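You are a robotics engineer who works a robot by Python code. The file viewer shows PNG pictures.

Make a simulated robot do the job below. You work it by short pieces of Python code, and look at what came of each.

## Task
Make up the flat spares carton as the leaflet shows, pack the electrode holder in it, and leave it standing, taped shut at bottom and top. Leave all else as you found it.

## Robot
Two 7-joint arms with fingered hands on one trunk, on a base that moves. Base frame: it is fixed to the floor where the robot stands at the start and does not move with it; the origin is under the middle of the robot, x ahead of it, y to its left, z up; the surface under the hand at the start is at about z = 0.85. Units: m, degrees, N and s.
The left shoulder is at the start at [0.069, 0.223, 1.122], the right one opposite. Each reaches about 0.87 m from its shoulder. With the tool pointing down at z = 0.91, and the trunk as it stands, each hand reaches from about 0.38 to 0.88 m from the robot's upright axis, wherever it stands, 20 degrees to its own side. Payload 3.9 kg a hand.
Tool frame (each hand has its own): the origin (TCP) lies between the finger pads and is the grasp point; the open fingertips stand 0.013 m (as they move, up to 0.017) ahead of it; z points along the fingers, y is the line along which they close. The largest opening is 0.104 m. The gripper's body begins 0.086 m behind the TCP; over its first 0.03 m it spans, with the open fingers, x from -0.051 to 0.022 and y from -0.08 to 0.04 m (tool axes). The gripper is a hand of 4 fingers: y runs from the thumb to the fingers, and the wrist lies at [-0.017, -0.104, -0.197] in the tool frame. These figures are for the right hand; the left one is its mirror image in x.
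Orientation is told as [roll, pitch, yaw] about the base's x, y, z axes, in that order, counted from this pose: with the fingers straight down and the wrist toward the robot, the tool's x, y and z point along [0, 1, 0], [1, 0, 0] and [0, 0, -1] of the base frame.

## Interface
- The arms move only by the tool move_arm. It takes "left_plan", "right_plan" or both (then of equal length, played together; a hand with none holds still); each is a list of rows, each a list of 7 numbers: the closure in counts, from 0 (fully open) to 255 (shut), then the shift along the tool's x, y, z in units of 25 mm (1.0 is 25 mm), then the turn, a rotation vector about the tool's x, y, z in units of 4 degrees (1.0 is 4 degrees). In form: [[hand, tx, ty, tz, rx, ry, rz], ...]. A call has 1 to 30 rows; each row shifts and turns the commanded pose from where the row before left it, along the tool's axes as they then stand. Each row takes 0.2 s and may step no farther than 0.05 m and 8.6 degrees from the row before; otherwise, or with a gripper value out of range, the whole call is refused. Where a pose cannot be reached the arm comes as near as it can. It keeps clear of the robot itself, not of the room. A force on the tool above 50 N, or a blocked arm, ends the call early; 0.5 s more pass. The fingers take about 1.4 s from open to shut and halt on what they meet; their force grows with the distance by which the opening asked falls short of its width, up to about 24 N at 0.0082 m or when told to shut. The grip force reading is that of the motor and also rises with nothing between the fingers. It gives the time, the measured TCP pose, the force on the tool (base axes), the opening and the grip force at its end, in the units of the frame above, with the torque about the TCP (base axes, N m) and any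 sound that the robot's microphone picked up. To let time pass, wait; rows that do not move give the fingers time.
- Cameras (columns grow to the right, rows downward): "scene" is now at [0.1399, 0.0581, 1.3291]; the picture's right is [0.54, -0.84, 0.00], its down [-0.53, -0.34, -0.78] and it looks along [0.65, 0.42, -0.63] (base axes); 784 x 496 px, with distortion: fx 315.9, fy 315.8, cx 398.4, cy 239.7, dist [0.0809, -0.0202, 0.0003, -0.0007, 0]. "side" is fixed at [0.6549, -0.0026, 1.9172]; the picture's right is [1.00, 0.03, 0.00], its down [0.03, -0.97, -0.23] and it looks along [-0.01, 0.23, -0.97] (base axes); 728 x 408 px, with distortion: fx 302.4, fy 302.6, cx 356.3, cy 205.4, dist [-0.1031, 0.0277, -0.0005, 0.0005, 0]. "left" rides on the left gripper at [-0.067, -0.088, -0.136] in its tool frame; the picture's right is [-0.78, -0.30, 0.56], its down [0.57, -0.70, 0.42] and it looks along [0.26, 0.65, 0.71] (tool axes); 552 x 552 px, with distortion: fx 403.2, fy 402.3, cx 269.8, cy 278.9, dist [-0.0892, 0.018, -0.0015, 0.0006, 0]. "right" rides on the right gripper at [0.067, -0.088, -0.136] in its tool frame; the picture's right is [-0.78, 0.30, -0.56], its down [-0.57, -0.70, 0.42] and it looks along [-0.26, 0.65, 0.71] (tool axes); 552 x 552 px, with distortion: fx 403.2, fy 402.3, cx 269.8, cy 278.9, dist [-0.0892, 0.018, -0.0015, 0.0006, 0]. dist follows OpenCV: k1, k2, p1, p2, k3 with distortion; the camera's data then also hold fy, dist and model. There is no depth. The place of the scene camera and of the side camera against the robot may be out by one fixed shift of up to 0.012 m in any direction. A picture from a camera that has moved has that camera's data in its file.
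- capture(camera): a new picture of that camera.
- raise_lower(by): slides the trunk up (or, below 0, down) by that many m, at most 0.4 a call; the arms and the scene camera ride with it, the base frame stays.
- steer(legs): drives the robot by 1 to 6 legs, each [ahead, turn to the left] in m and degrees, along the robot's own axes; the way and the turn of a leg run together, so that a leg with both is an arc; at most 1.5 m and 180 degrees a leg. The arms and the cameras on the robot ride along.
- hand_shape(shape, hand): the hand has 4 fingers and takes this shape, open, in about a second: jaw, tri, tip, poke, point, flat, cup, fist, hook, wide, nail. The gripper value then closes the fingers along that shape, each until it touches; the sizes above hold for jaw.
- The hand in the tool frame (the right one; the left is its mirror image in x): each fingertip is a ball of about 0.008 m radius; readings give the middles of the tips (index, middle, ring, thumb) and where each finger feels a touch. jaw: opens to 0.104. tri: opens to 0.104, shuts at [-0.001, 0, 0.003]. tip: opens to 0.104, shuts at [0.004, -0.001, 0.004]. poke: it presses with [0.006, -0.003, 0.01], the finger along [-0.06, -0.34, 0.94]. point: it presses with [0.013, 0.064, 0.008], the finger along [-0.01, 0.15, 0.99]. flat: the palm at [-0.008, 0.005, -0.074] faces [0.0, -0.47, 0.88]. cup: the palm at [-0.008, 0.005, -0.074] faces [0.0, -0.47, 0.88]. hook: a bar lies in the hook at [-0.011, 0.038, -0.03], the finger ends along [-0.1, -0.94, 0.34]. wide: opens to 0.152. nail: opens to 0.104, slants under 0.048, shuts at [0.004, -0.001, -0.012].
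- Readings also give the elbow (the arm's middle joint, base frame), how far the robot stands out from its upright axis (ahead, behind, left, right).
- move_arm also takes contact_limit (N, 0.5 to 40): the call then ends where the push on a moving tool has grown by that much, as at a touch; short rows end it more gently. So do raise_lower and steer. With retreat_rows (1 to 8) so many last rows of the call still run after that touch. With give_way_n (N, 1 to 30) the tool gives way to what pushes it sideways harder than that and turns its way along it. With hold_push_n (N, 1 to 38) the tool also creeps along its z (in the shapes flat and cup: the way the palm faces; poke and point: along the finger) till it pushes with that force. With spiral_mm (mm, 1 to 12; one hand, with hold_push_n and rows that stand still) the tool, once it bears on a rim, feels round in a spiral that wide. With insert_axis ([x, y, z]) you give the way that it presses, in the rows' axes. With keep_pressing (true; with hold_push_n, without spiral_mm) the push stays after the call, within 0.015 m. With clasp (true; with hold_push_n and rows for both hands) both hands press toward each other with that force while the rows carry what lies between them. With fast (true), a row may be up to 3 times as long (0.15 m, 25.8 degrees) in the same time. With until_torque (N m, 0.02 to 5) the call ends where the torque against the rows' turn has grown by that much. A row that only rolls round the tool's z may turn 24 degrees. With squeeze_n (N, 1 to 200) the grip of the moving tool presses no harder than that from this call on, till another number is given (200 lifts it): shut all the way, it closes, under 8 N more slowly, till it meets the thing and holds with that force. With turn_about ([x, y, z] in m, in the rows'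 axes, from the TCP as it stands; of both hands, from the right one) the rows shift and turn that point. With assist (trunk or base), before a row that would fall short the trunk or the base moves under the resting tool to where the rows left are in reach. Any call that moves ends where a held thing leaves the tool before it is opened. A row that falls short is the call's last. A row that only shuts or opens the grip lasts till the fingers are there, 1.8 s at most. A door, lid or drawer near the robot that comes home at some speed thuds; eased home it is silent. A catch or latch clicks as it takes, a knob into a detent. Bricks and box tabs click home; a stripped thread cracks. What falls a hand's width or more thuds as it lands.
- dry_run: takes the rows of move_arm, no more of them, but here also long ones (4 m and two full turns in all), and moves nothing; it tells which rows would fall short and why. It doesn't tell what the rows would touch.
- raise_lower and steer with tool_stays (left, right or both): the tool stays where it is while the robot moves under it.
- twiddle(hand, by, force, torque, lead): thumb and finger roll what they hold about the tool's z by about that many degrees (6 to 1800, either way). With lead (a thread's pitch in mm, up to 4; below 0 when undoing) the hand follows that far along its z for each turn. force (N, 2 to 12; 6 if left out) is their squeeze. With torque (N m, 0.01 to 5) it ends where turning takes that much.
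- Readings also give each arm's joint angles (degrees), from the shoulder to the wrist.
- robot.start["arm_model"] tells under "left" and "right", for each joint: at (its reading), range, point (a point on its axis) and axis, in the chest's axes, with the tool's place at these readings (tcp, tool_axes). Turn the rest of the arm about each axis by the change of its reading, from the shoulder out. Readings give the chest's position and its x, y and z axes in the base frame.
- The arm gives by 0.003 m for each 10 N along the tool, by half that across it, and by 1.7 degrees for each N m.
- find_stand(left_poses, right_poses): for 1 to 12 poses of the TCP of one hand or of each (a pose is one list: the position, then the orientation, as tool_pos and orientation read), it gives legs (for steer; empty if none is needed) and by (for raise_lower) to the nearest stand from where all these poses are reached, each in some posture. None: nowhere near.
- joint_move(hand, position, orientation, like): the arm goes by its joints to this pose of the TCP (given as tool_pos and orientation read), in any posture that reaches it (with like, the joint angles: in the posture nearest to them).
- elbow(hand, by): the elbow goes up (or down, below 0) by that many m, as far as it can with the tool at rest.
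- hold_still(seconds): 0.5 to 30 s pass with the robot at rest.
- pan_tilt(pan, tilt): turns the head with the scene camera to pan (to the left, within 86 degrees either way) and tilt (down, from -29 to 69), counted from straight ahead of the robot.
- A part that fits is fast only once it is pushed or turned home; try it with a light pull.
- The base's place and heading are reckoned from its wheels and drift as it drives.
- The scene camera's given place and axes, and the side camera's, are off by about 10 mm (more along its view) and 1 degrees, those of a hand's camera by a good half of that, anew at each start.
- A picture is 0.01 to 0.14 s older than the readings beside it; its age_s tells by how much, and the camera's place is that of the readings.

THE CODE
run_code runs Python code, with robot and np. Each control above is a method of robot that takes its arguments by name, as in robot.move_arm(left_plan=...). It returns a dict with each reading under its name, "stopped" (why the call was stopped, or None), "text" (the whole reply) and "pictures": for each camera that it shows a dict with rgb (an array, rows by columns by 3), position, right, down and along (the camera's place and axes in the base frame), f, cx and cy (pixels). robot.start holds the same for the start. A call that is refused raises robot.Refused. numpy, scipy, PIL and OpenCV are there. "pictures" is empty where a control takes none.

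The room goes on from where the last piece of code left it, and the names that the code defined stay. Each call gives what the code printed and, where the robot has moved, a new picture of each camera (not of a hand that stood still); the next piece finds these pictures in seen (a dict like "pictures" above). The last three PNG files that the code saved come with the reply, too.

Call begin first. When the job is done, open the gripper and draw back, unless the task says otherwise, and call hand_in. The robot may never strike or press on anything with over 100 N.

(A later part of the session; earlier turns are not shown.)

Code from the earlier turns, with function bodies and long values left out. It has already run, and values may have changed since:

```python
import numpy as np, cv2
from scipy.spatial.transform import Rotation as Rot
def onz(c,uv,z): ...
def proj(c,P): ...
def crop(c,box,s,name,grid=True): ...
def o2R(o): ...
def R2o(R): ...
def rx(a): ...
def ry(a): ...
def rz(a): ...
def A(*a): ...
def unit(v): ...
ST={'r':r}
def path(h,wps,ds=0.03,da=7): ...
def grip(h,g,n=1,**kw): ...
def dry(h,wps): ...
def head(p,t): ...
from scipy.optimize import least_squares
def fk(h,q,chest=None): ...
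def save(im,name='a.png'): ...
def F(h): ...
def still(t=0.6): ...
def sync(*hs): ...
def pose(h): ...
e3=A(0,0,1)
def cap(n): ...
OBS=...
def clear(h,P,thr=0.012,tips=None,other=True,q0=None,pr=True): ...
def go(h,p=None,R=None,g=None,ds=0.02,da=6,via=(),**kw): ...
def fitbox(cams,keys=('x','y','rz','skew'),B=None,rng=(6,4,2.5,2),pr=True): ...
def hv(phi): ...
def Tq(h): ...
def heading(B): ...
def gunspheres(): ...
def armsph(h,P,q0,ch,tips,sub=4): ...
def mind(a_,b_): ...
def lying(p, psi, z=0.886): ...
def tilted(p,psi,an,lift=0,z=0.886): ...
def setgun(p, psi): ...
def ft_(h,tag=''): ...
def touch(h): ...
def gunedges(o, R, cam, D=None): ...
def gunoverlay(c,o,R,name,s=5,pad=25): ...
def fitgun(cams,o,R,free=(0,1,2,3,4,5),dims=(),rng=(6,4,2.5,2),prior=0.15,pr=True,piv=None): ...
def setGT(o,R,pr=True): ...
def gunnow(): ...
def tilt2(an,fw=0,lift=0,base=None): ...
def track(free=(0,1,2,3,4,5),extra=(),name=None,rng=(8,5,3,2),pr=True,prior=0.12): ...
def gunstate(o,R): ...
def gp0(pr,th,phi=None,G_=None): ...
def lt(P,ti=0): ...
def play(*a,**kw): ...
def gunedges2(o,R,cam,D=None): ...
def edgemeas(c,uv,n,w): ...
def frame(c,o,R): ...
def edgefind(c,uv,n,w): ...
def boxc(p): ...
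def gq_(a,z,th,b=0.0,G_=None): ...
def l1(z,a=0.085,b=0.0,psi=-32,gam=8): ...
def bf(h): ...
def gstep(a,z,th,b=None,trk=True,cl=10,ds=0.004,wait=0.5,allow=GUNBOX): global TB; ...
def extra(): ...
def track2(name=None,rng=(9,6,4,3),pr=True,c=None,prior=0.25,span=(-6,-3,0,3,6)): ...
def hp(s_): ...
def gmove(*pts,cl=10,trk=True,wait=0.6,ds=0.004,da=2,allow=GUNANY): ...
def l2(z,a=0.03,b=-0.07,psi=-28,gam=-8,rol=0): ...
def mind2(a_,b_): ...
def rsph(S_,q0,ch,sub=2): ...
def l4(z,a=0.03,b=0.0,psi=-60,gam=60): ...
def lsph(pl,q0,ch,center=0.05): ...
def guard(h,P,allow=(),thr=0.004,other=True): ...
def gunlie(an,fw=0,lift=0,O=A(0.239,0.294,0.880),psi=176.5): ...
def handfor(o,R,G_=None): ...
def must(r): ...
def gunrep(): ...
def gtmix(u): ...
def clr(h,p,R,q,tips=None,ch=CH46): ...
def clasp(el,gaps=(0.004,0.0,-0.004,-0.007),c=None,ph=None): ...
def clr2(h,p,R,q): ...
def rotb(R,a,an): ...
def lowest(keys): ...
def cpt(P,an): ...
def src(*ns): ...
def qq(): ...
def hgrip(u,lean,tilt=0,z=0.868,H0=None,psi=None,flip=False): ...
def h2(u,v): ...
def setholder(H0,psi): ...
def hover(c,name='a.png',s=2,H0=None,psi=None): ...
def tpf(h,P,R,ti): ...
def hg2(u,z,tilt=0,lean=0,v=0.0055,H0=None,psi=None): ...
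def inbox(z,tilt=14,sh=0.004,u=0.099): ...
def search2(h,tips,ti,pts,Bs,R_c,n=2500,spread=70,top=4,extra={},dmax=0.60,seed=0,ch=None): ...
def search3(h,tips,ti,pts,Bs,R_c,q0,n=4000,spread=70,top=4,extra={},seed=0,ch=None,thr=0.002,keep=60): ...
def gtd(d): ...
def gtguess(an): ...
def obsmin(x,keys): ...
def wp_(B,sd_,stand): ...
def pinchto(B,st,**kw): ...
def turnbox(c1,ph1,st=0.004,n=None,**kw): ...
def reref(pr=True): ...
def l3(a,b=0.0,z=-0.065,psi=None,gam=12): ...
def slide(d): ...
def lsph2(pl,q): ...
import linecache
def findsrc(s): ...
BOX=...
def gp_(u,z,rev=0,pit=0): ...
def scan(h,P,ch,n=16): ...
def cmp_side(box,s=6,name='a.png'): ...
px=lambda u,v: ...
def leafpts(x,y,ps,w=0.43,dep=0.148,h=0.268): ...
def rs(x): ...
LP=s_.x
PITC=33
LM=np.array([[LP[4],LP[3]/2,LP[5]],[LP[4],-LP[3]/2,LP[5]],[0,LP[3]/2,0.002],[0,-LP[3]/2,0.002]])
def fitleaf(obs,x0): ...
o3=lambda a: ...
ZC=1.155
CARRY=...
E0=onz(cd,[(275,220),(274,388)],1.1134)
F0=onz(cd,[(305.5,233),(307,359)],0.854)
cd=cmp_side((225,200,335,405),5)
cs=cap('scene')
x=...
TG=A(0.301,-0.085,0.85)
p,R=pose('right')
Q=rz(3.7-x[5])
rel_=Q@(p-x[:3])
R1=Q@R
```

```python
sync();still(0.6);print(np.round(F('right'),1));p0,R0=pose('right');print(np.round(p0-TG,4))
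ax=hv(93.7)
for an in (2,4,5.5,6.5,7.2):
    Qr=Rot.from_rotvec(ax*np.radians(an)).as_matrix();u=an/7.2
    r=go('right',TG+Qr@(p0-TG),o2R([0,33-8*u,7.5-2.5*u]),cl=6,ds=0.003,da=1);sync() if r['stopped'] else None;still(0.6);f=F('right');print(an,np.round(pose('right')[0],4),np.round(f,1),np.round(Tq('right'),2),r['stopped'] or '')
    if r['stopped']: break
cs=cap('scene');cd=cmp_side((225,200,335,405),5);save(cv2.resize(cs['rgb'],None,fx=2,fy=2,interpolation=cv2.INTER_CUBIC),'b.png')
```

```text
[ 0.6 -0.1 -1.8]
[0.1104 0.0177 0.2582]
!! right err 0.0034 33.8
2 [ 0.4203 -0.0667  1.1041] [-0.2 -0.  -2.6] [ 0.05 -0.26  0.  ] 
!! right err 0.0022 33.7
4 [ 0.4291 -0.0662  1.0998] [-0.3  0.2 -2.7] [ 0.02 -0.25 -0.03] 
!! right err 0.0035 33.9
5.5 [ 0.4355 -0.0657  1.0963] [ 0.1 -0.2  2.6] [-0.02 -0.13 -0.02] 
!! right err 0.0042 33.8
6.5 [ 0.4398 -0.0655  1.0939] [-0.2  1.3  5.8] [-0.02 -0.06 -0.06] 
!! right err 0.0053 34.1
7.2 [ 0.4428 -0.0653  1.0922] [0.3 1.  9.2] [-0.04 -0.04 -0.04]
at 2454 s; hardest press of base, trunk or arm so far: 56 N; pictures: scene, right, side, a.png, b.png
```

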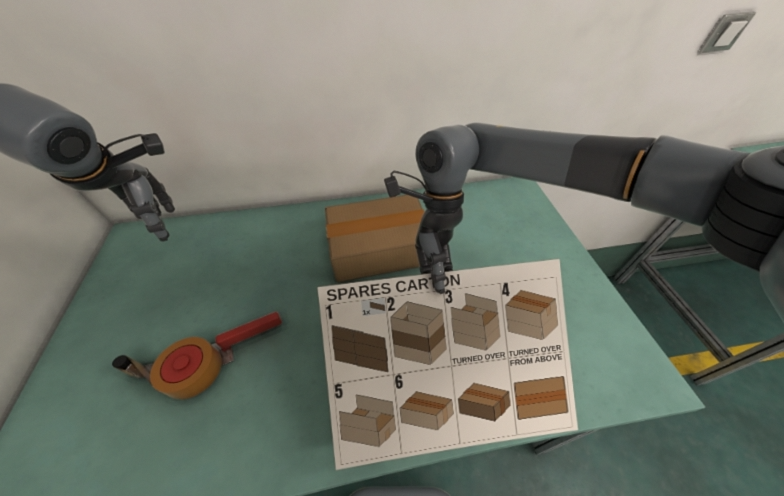

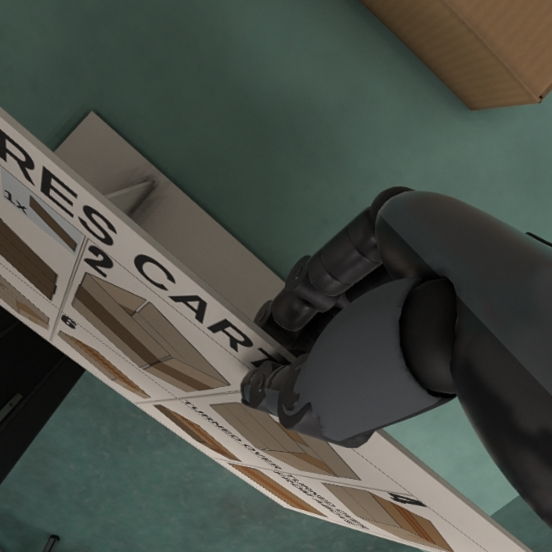

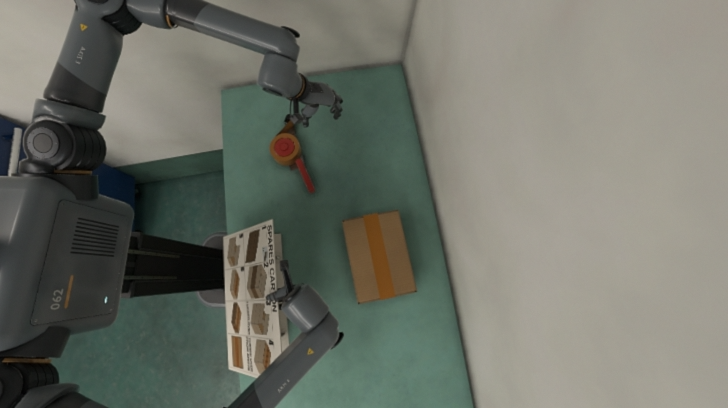

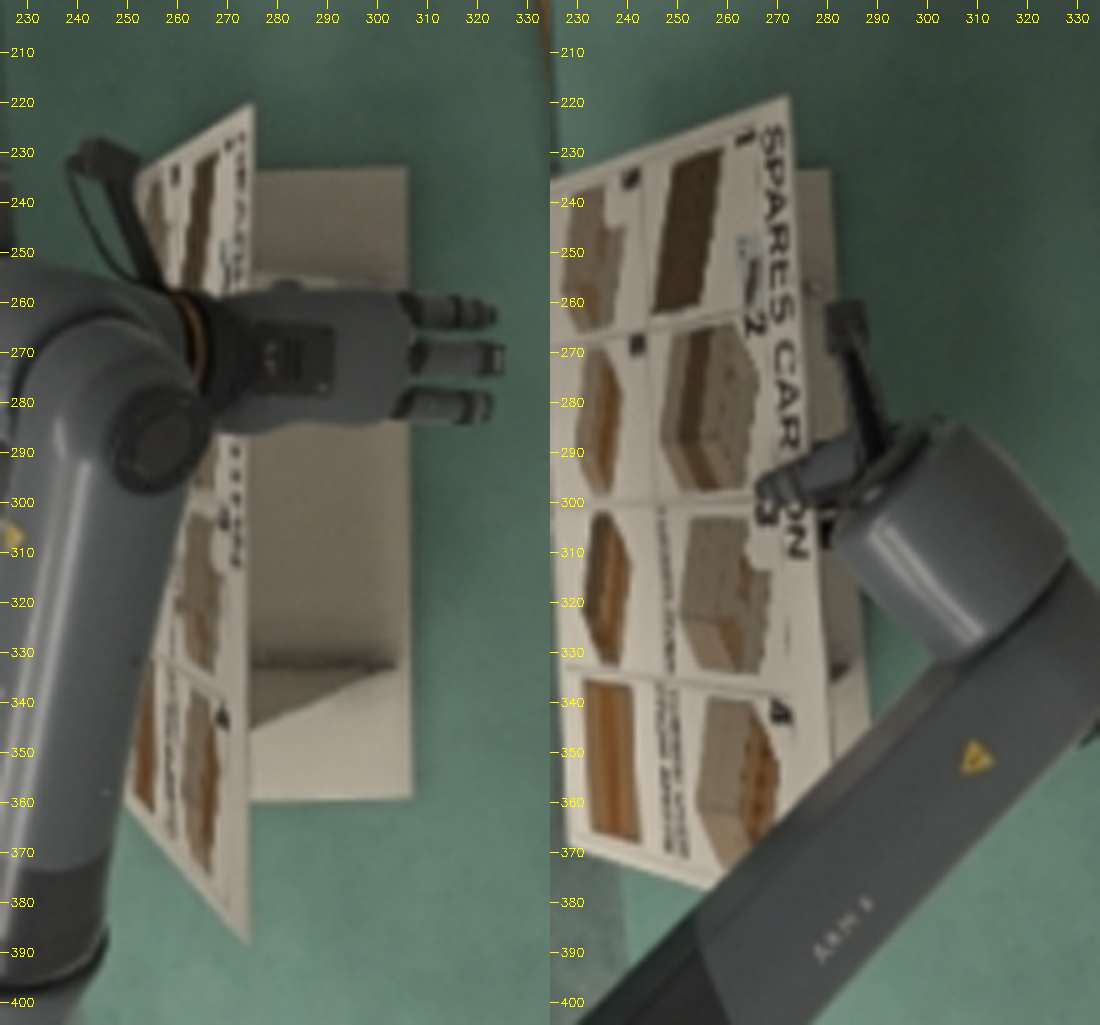

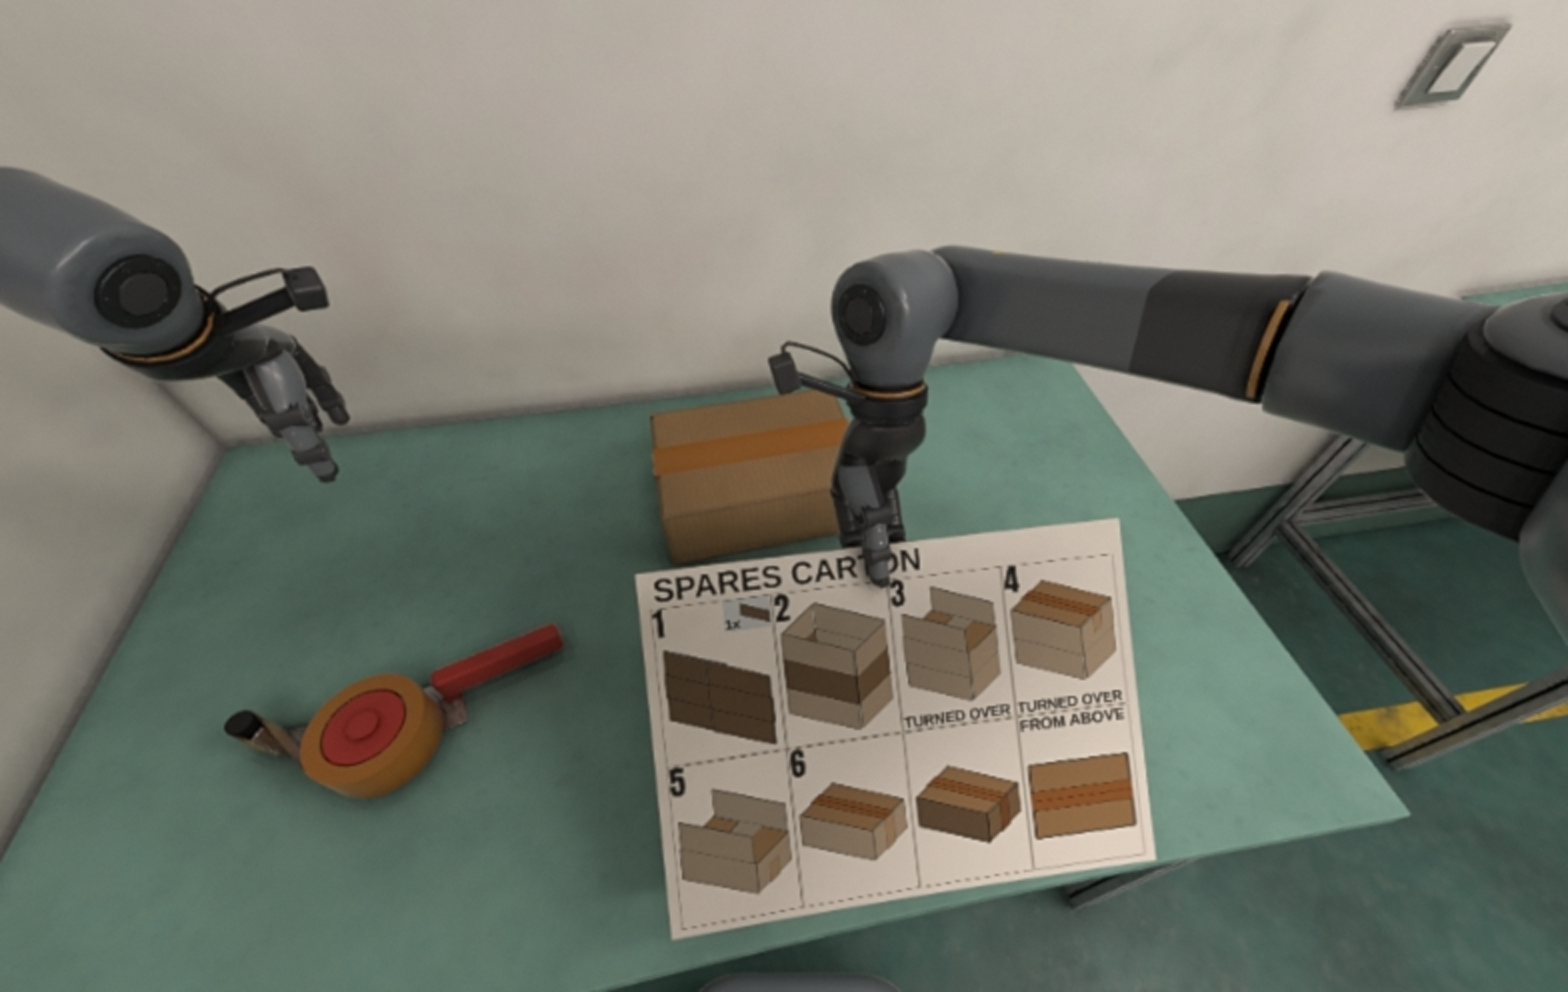

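```python
print(R0)
print(ST['r']['right_tool_pos'],ST['r']['right_orientation'],ST['r']['right_joint angles'],touch('right'))
```

```text
[[-0.1297  0.8326 -0.5384]
 [ 0.9915  0.1081 -0.0717]
 [-0.0015 -0.5432 -0.8396]]
[0.4424, -0.0622, 1.0963] [5.3, 58.1, 16.6] [74.8, 42.2, -82.4, 74.8, -77.7, 90.6, -147.2] ['right_touch: [[0.0083, 0.0007, 0.0038], [-0.0106, -0.0014, 0.0039], [-0.0289, -0.0032, 0.0011], [-0.0009, -0.0028, 0.0015]]']
at 2454 s; hardest press of base, trunk or arm so far: 56 N; pictures: none, as the robot has not moved
```

```python
R0=np.array([[0.,1,0],[1,0,0],[0,0,-1]])
sync();pc,Rc=pose('right');print(np.round(pc,4),np.round(R2o(Rc),1),np.round(R2o(fk('right',ST['r']['right_joint angles'])[1]),1),np.round(R2o(pose('left')[1]),1))
assert np.abs(R2o(Rc)-R2o(fk('right',ST['r']['right_joint angles'])[1])).max()<2
must(go('right',pc+e3*0.014,Rc,cl=None,ds=0.003));still(0.6);print(np.round(F('right'),1),np.round(Tq('right'),2))
must(go('right',A(0.435,-0.066,1.14),o2R([0,33,7.5]),via=[(A(0.44,-0.064,1.135),o2R([4,52,14]))],cl=None,ds=0.004,da=1.5));still(1.0);print(np.round(F('right'),1),np.round(Tq('right'),2),touch('right'),extra(),qq())
cs=cap('scene');cd=cmp_side((225,200,335,405),5);save(cv2.resize(cs['rgb'],None,fx=2,fy=2,interpolation=cv2.INTER_CUBIC),'b.png')
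```

```text
[ 0.4427 -0.0629  1.0967] [ 5.3 58.1 16.6] [ 5.4 58.  16.7] [-0.3  9.9 30.1]
[-0.2 -0.  -2.8] [ 0.07 -0.19  0.  ]
[ 0.  -0.1 -2.7] [ 0.05 -0.06  0.01] ['right_touch: [[0.0089, 0.0028, 0.0048], [-0.0104, -0.0009, 0.005], [-0.0295, -0.0026, 0.0008], [-0.0002, -0.0026, 0.0023]]'] [] [[84, 97, -97, 94, -96, 54, -129], [79, 59, -78, 104, -92, 78, -125]]
Traceback (most recent call last):
  File "code337", line 6, in <module>
    cs=cap('scene');cd=cmp_side((225,200,335,405),5);save(cv2.resize(cs['rgb'],None,fx=2,fy=2,interpolation=cv2.INTER_CUBIC),'b.png')
  File "code37", line 15, in cap
    def cap(n): return corr(robot.capture(camera=n)['pictures'][n],COR[n])
                       ~~~~^^^^^^^^^^^^^^^^^^^^^^^^^^^^^^^^^^^^^^^^^^^^^^^
  File "code37", line 7, in corr
    d=dict(c);Rm=Rc(c);Rn=Rot.from_rotvec(x[3:]).as_matrix()@Rm
                 ~~^^^
TypeError: 'numpy.ndarray' object is not callable
at 2462 s; hardest press of base, trunk or arm so far: 56 N; pictures: scene, right, side
```

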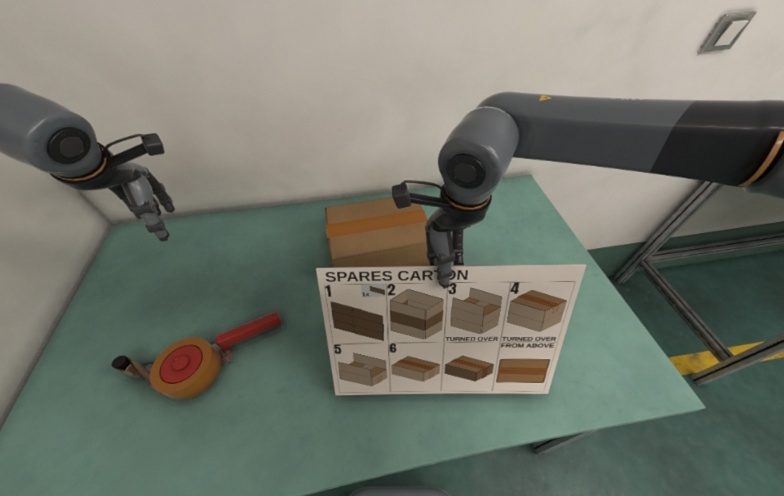

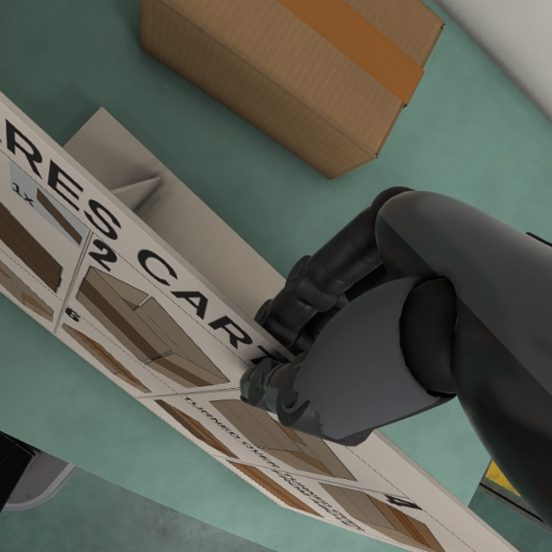

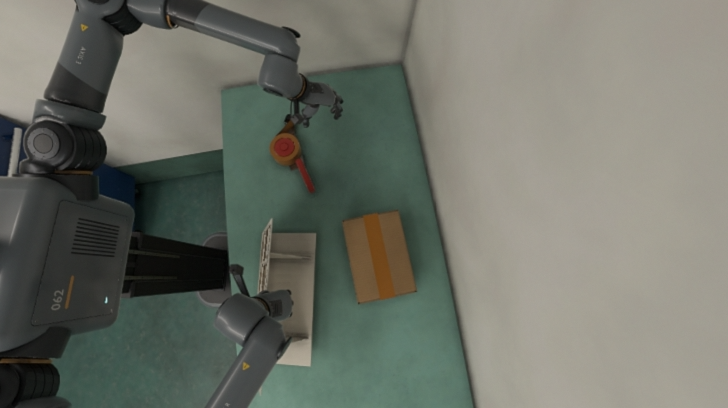

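```python
import ast,types,dis
def _audit():
    srcs={n:''.join(linecache.cache['code%d'%n][2]) for n in range(0,400) if 'code%d'%n in linecache.cache}
    defs={};late=set()
    for n,s in srcs.items():
        try: t=ast.parse(s)
        except Exception: continue
        for nd in t.body:
            if isinstance(nd,ast.FunctionDef): defs[nd.name]=(n,ast.get_source_segment(s,nd))
            elif n>=291:
                for m in ast.walk(nd):
                    if isinstance(m,ast.Name) and isinstance(m.ctx,ast.Store): late.add(m.id)
    def used(co):
        u={i.argval for i in dis.get_instructions(co) if i.opname=='LOAD_GLOBAL'}
        for c in co.co_consts:
            if isinstance(c,types.CodeType): u|=used(c)
        return u
    seen_=set();todo=['go','both','cap','proj','onz','clear','dry','jm','jcheck','grip','still','sync','head','fitbox','trunk','crop','save','qq','shape','F','Tq','touch','extra','cmp_side'];U={}
    while todo:
        k=todo.pop()
        if k in seen_: continue
        seen_.add(k);f=globals().get(k)
        if isinstance(f,types.FunctionType) and f.__code__.co_filename.startswith('code'):
            for u in used(f.__code__): U.setdefault(u,[]).append(k);todo.append(u)
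    print('reassigned lately and used:',{k:v for k,v in U.items() if k in late})
    print('defs now not callable:',{k:v[0] for k,v in defs.items() if not callable(globals().get(k))})
    return defs
_defs=_audit();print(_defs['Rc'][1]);exec(_defs['Rc'][1],globals())
cs=cap('scene');cd=cmp_side((225,200,335,405),5);save(cv2.resize(cs['rgb'],None,fx=2,fy=2,interpolation=cv2.INTER_CUBIC),'b.png')
```

```text
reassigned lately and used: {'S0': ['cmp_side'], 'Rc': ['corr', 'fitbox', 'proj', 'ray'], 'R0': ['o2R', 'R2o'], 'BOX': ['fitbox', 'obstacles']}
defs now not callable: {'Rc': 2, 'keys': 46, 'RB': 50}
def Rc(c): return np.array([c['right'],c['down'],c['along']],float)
at 2462 s; hardest press of base, trunk or arm so far: 56 N; pictures: a.png, b.png
```

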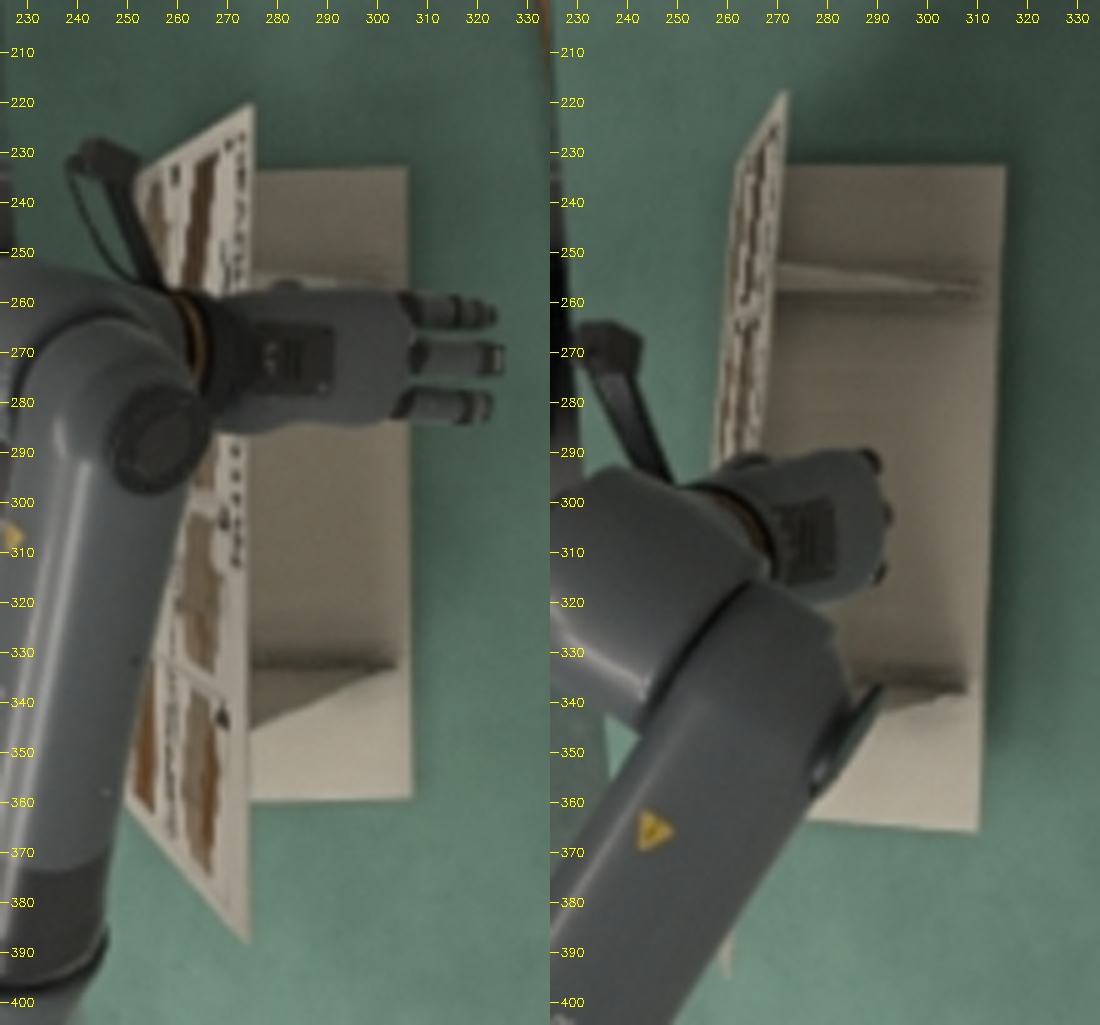

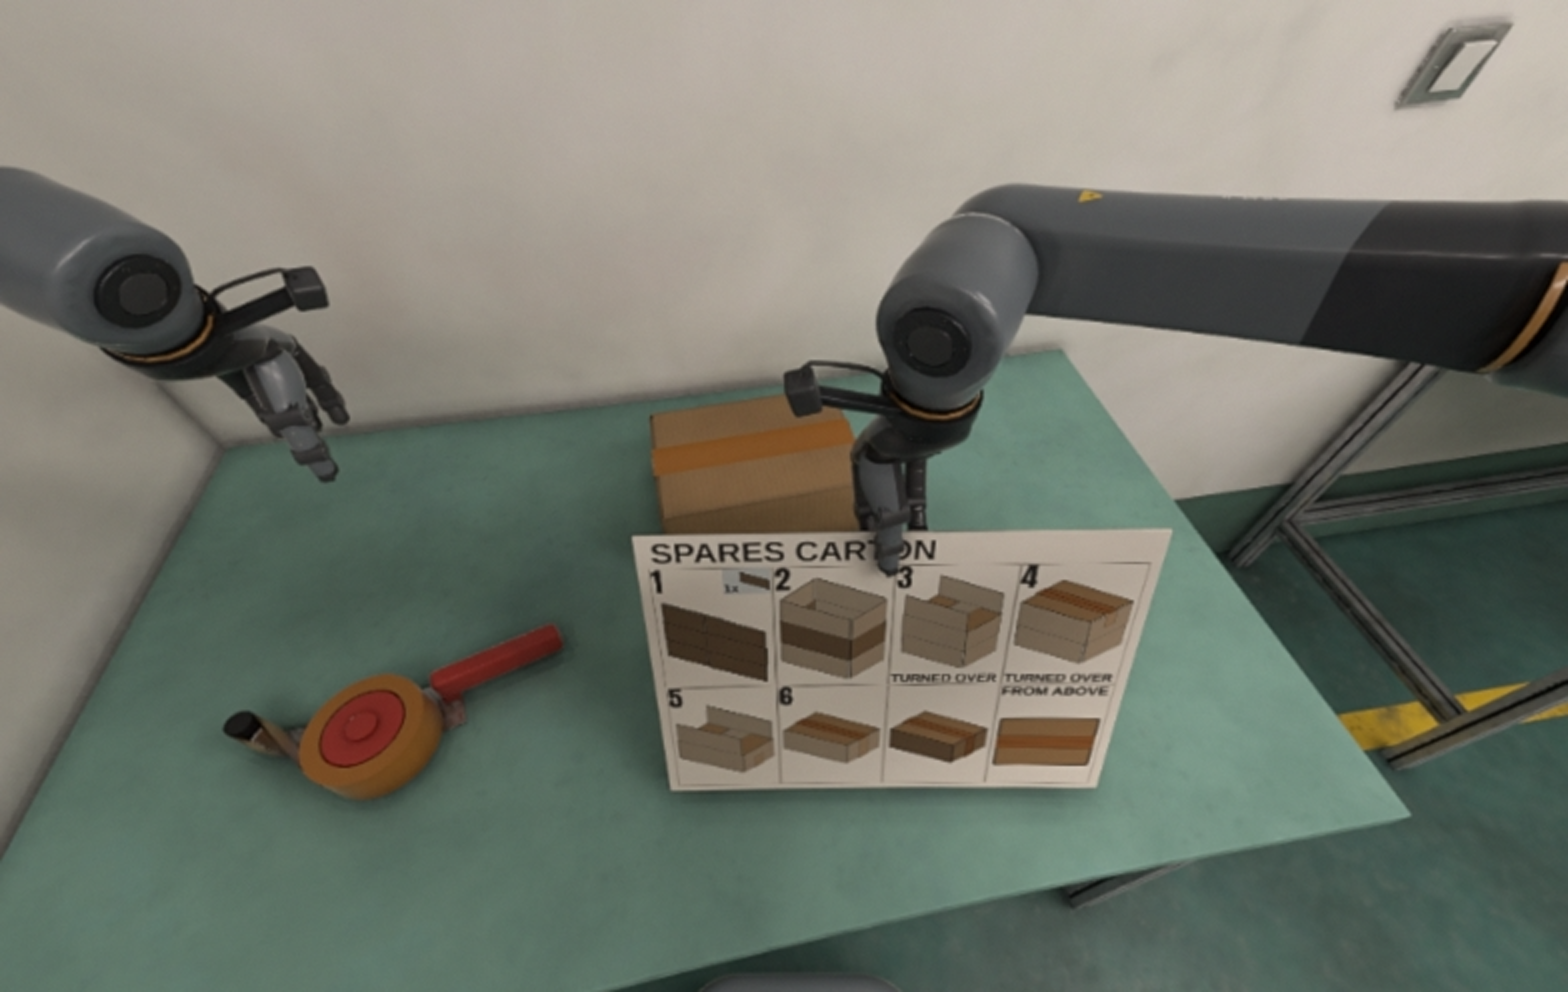

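```python
def _setdown():
    xl=fitleaf([(cs,0,px(632,536)),(cs,1,px(1171,529)),(cs,2,px(670,791)),(cs,3,px(1096,787)),(cd,0,(271.8,217.5))],A(0.32,-0.08,0.88,0,-7,1))
    ph,Rh=pose('right');Qz=rz(3.7-xl[5]);rl=Qz@(ph-xl[:3]);Rn=Qz@Rh;print(np.round(rl,4),np.round(R2o(Rn),1))
    must(go('right',TG+rl+e3*0.008,Rn,cl=3,ds=0.004,da=1.5));still(0.8);print(np.round(F('right'),1))
    for dz in (0.004,0.002,0.0005,-0.001,-0.0025,-0.004):
        r=go('right',TG+rl+e3*dz,Rn,cl=4,ds=0.002)
        if r['stopped']: sync()
        still(0.6);f=F('right');print(dz,np.round(f,1),r['stopped'] is not None)
        if f[2]>-2.0 or r['stopped']: break
    pa=pose('right')[0];axr=hv(93.7);tot=-xl[4]
    for u in (0.3,0.6,0.8,0.92,1.0,1.08):
        Qr=Rot.from_rotvec(axr*np.radians(tot*u)).as_matrix()
        r=go('right',TG+Qr@(pa-TG),Rn,cl=5,ds=0.003,da=1)
        if r['stopped']: sync()
        still(0.6);f=F('right');print(u,np.round(pose('right')[0],4),np.round(f,1),np.round(Tq('right'),2),r['stopped'] or '')
        if r['stopped'] or (f[2]>2 and u>0.9): break
_setdown()
cs=cap('scene');cd=cmp_side((225,200,335,405),5);save(cv2.resize(cs['rgb'],None,fx=2,fy=2,interpolation=cv2.INTER_CUBIC),'b.png')
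```

```text
leaf [ 0.3298 -0.0819  0.8751 -0.683  -8.0431  0.6854] [-0.  -0.  -0.1 -0.2  0.3 -0.1 -0.2  0.3 -0.2  0. ]
[0.1042 0.0215 0.2649] [ 0.  33.  10.5]
!! right err 0.0053 0.9
[-0.3  0.1 -2.8]
!! right err 0.0050 0.9
0.004 [ 0.3  0.2 -2.7] False
!! right err 0.0059 0.9
0.002 [ 0.2 -0.2 -2.3] False
!! right err 0.0053 0.9
0.0005 [ 0.8 -0.2 -1.4] False
!! right err 0.0053 0.9
0.3 [ 0.4162 -0.0628  1.1107] [-0.3 -0.2 -1.5] [ 0.08 -0.03  0.02] 
!! right err 0.0056 0.9
0.6 [ 0.4271 -0.0621  1.1056] [ 1.  -0.2 -0.4] [ 0.08 -0.01 -0.01] 
!! right err 0.0062 0.9
0.8 [ 0.4342 -0.0617  1.1019] [1.  0.  0.2] [ 0.1   0.03 -0.01] 
!! right err 0.0061 0.9
0.92 [ 0.4384 -0.0614  1.0996] [ 0.6  0.  -0.3] [0.07 0.   0.02] 
!! right err 0.0052 0.9
1.0 [ 0.4412 -0.0612  1.098 ] [-1.3 -0.3  0.8] [ 0.05 -0.01  0.03] 
STOP: stopped in row 2 (right hand): the force on the tool changed by as much as was asked; the commanded pose now lies on the row's line, as far along as the tool got []
1.08 [ 0.4434 -0.0633  1.0927] [-1.3 -0.9  2.9] [ 0.03  0.01 -0.03] stopped in row 2 (right hand): the force on the tool changed by as much as was asked; the commanded pose now lies on the row's line, as far along as the tool got
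at 2480 s; hardest press of base, trunk or arm so far: 56 N; pictures: scene, right, side, a.png, b.png
```

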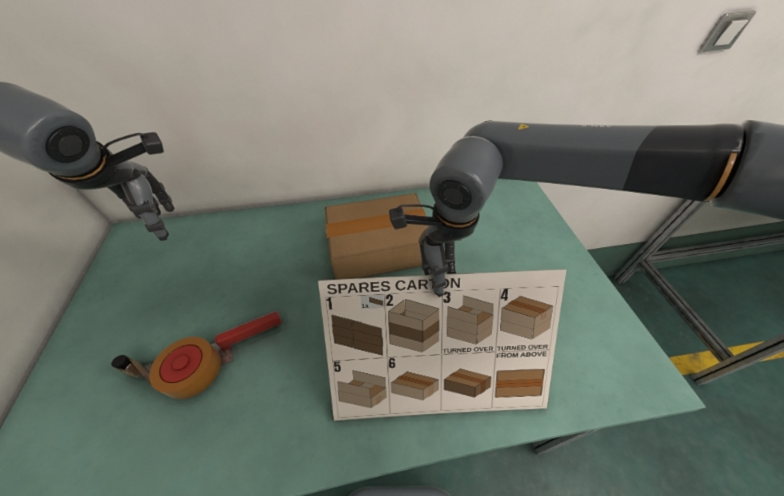

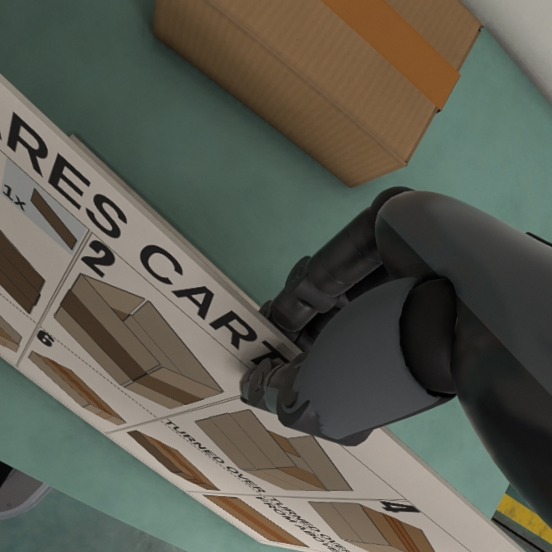

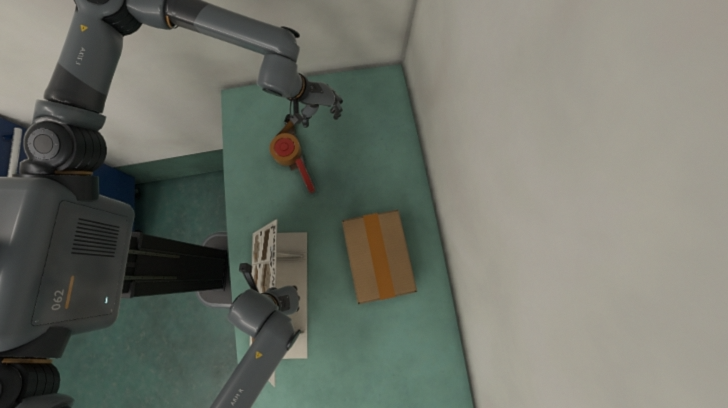

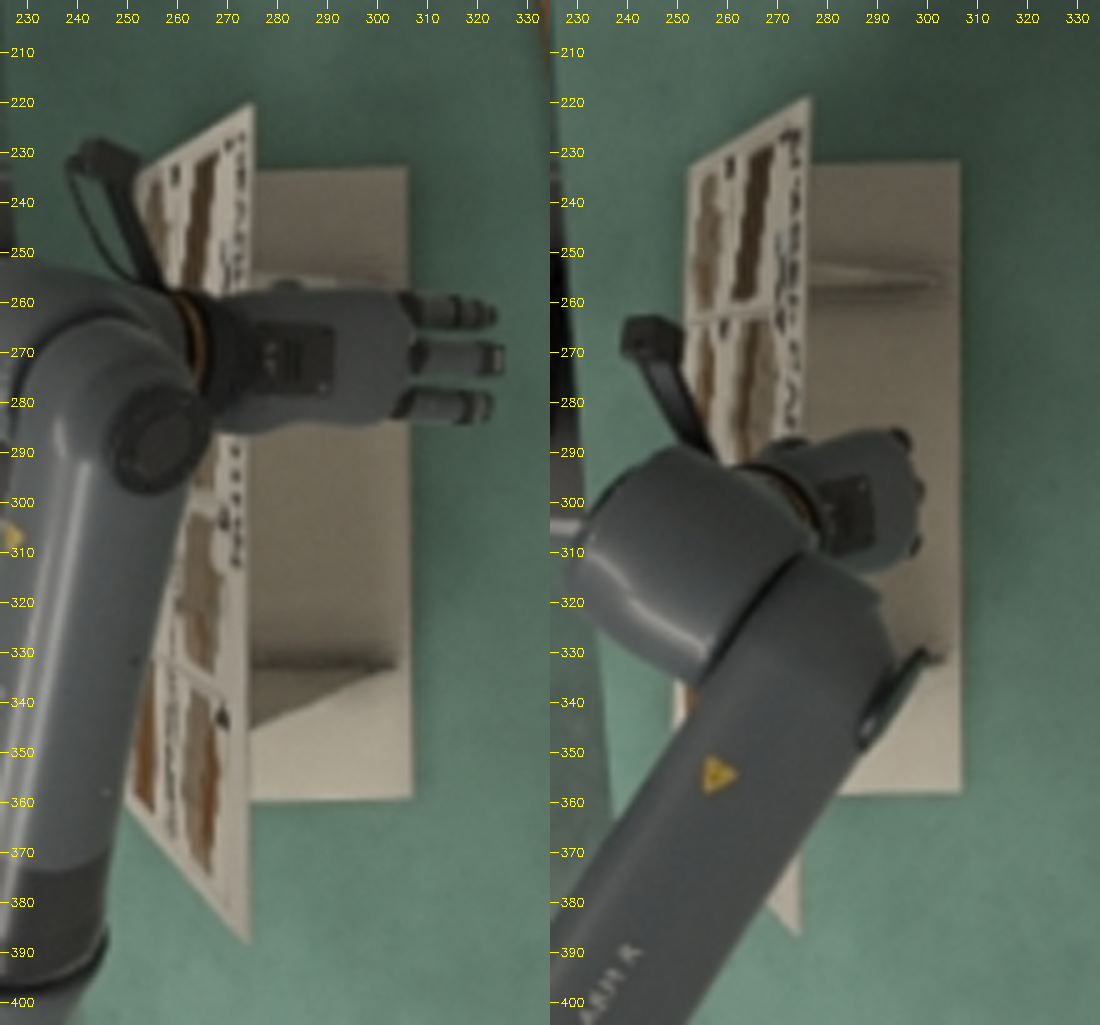

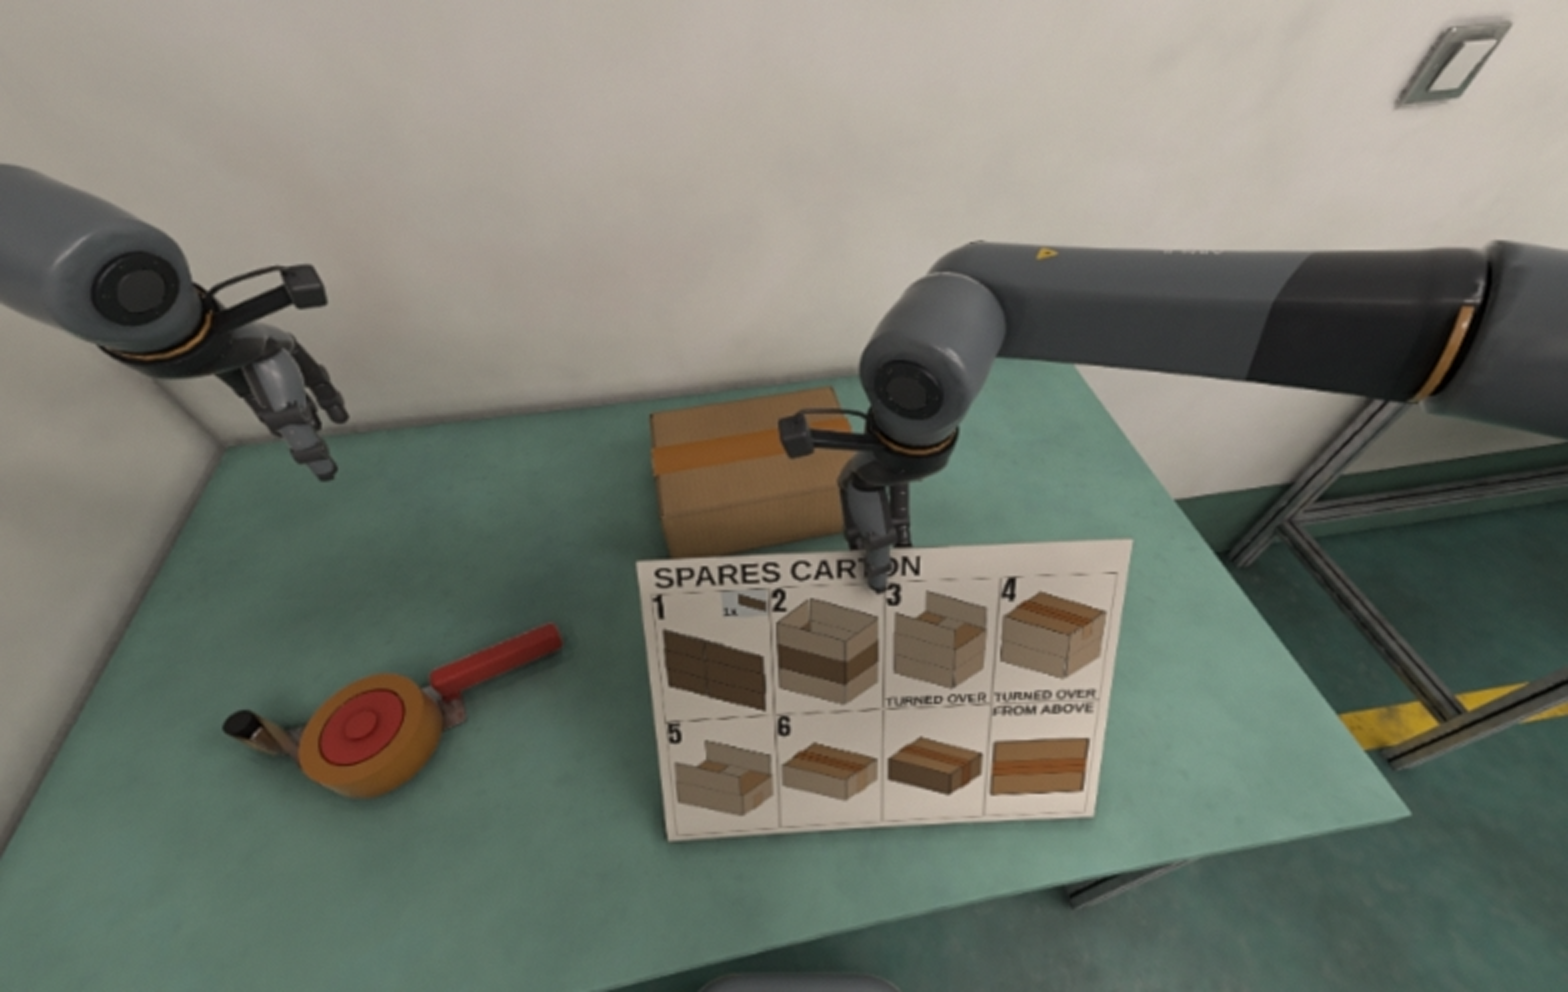

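```python
def _release():
    sync();ph,Rh=pose('right')
    must(go('right',ph+e3*0.0008,o2R([0,31,7]),cl=6,ds=0.002,da=1));still(0.5);print(np.round(F('right'),1))
    for g in (235,210,170,130,90): grip('right',g)
    still(0.6);print(np.round(F('right'),1),touch('right'),extra())
    ph,Rh=pose('right');must(go('right',ph-Rh[:,2]*0.08,Rh,cl=3,ds=0.008));still(0.5)
    f=hv(3.7);l=hv(93.7);up=unit(f*LP[4]+e3*LP[5]);OBS['leaflet']=(TG+f*LP[4]/2+e3*LP[5]/2,np.c_[up,l,np.cross(up,l)],A(0.152,0.212,0.004))
    Wp=[(A(0.52,-0.15,1.27),o2R([0,15,0])),(A(0.55,-0.36,1.27),o2R([0,10,-20]))]
    print(dry('right',Wp).split('\n')[0]);w=clear('right',path('right',Wp,0.02,6),thr=0.05)
    assert all(v[0]>0.02 for v in w.values())
    must(go('right',*Wp[-1],via=Wp[:-1],cl=None));grip('right',0);grip('left',0);still(1.0);print(qq())
_release()
cd=cmp_side((215,90,435,405),3)
```

```text
[-0.3 -0.5  0.6]
[ 0.1 -0.4 -0. ] [] []
every row is in reach
clear right n 19 margin 33 err 0.000 q [  84.   98.  -78.   98.  -91.   70. -139.] {}
[[84, 97, -97, 94, -96, 54, -129], [78, 97, -70, 98, -92, 72, -139]]
at 2503 s; hardest press of base, trunk or arm so far: 56 N; pictures: scene, right, left, side, a.png
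```

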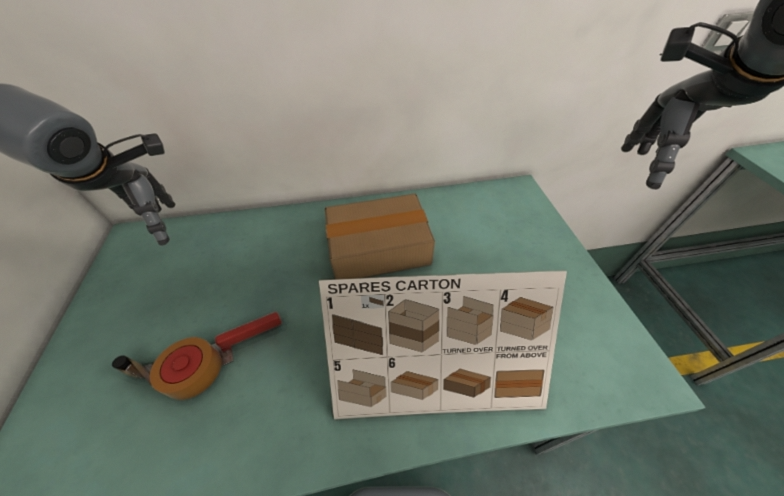

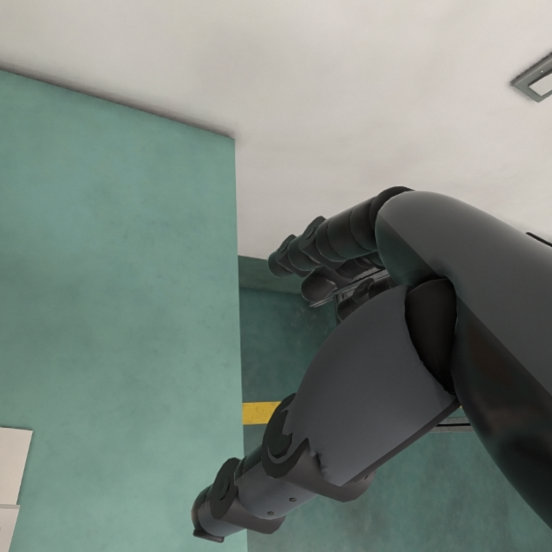

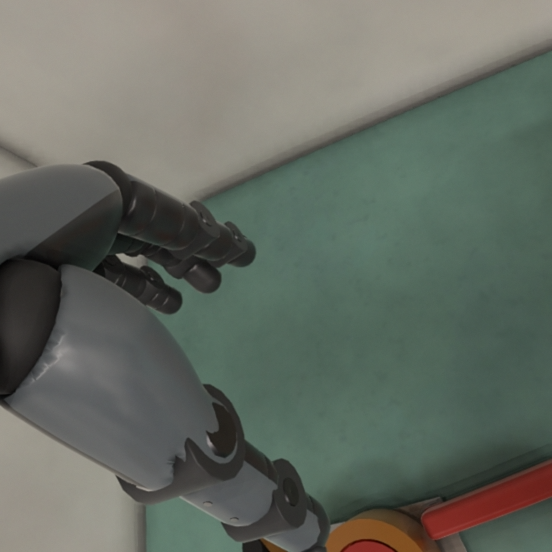

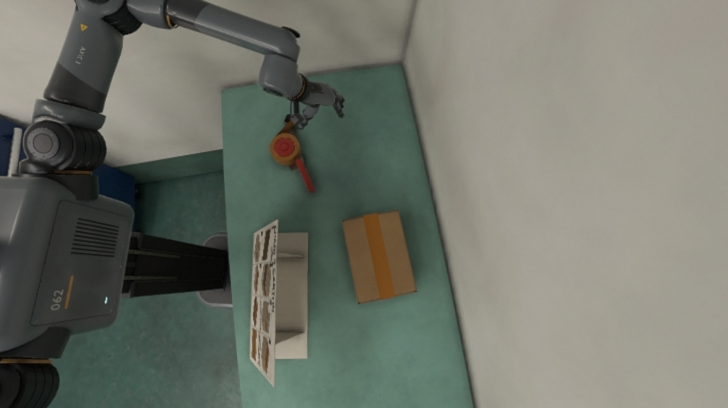

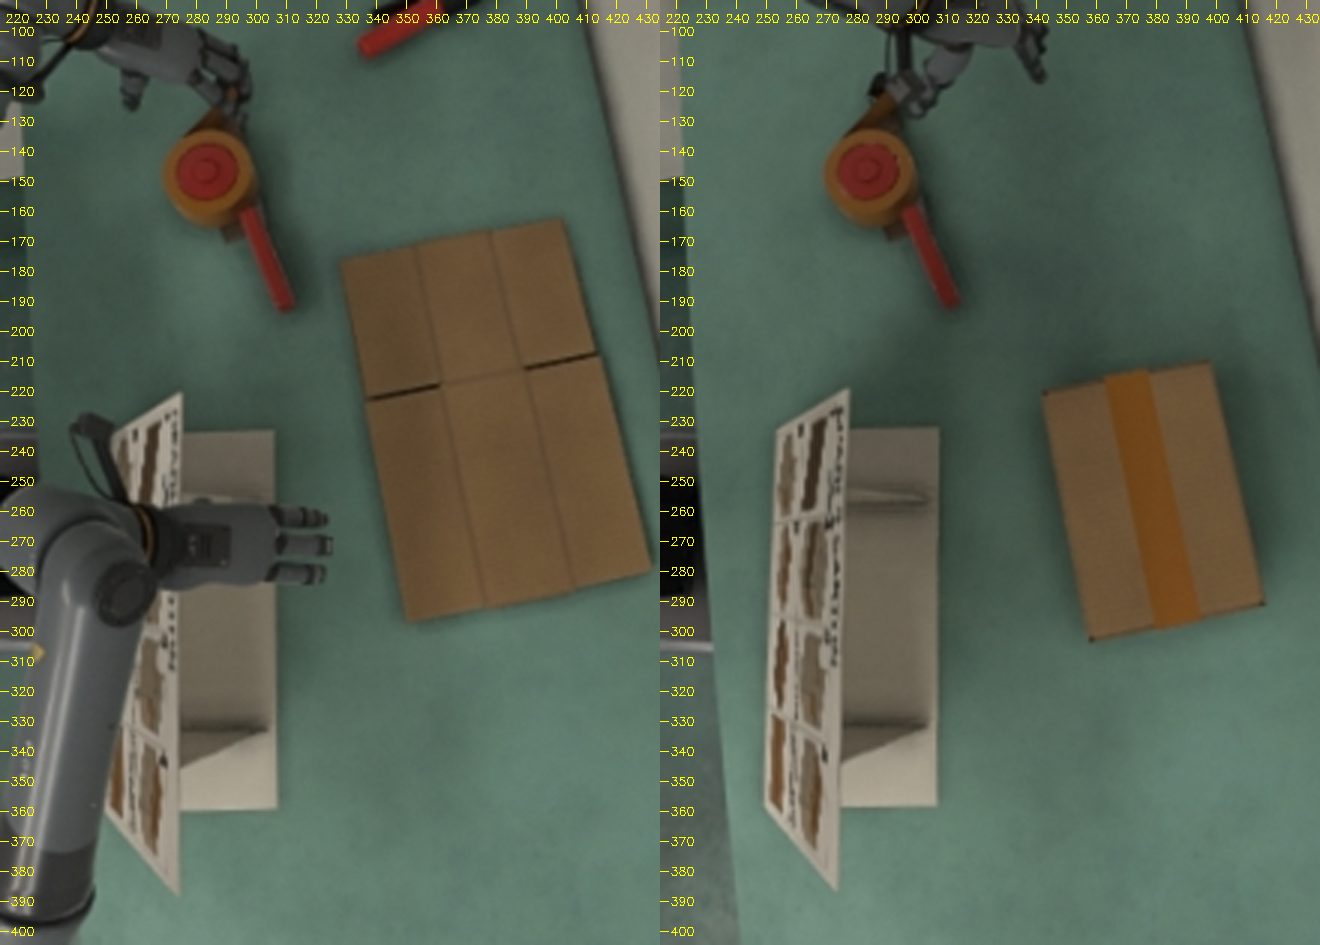

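```python
head(-8,50);still(8);print(extra())
cs=cap('scene');Pq=TG+LM@rz(3.7).T;uq=proj(cs,Pq).astype(np.float32)
Hm=cv2.getPerspectiveTransform(uq,np.float32([[0,0],[1400,0],[0,1000],[1400,1000]]))
save(cv2.warpPerspective(cs['rgb'],Hm,(1400,1000),flags=cv2.INTER_CUBIC),'a.png')
uq=proj(cs,BOX['c'])[0].astype(int);crop(cs,(uq[0]-80,uq[1]-60,uq[0]+80,uq[1]+55),7,'b.png')
BOX=fitbox([cap('side'),cs],keys=('x','y','rz'),rng=(4,2.5,2));print(heading(BOX))
print([l for l in ST['r']['text'].split('\n') if any(k in l for k in('gap','hardest','stops','robot x'))])
```

```text
[]
box c [ 0.7273 -0.0717  0.902 ] skew 0.0 a [-0.045  0.999  0.   ] c [0. 0. 1.] n [151, 168] med 0.46 {}
102.8761212132673
['left_finger_gap: 0.1035', 'right_finger_gap: 0.0936', 'robot x, y, heading: [-0.0031, 0.0009, -0.1]', 'hardest press of base, trunk or arm so far: 56 N', 'stops so far: 4, the hardest at 53 N']
at 2515 s; hardest press of base, trunk or arm so far: 56 N; pictures: scene, side, a.png, b.png
```

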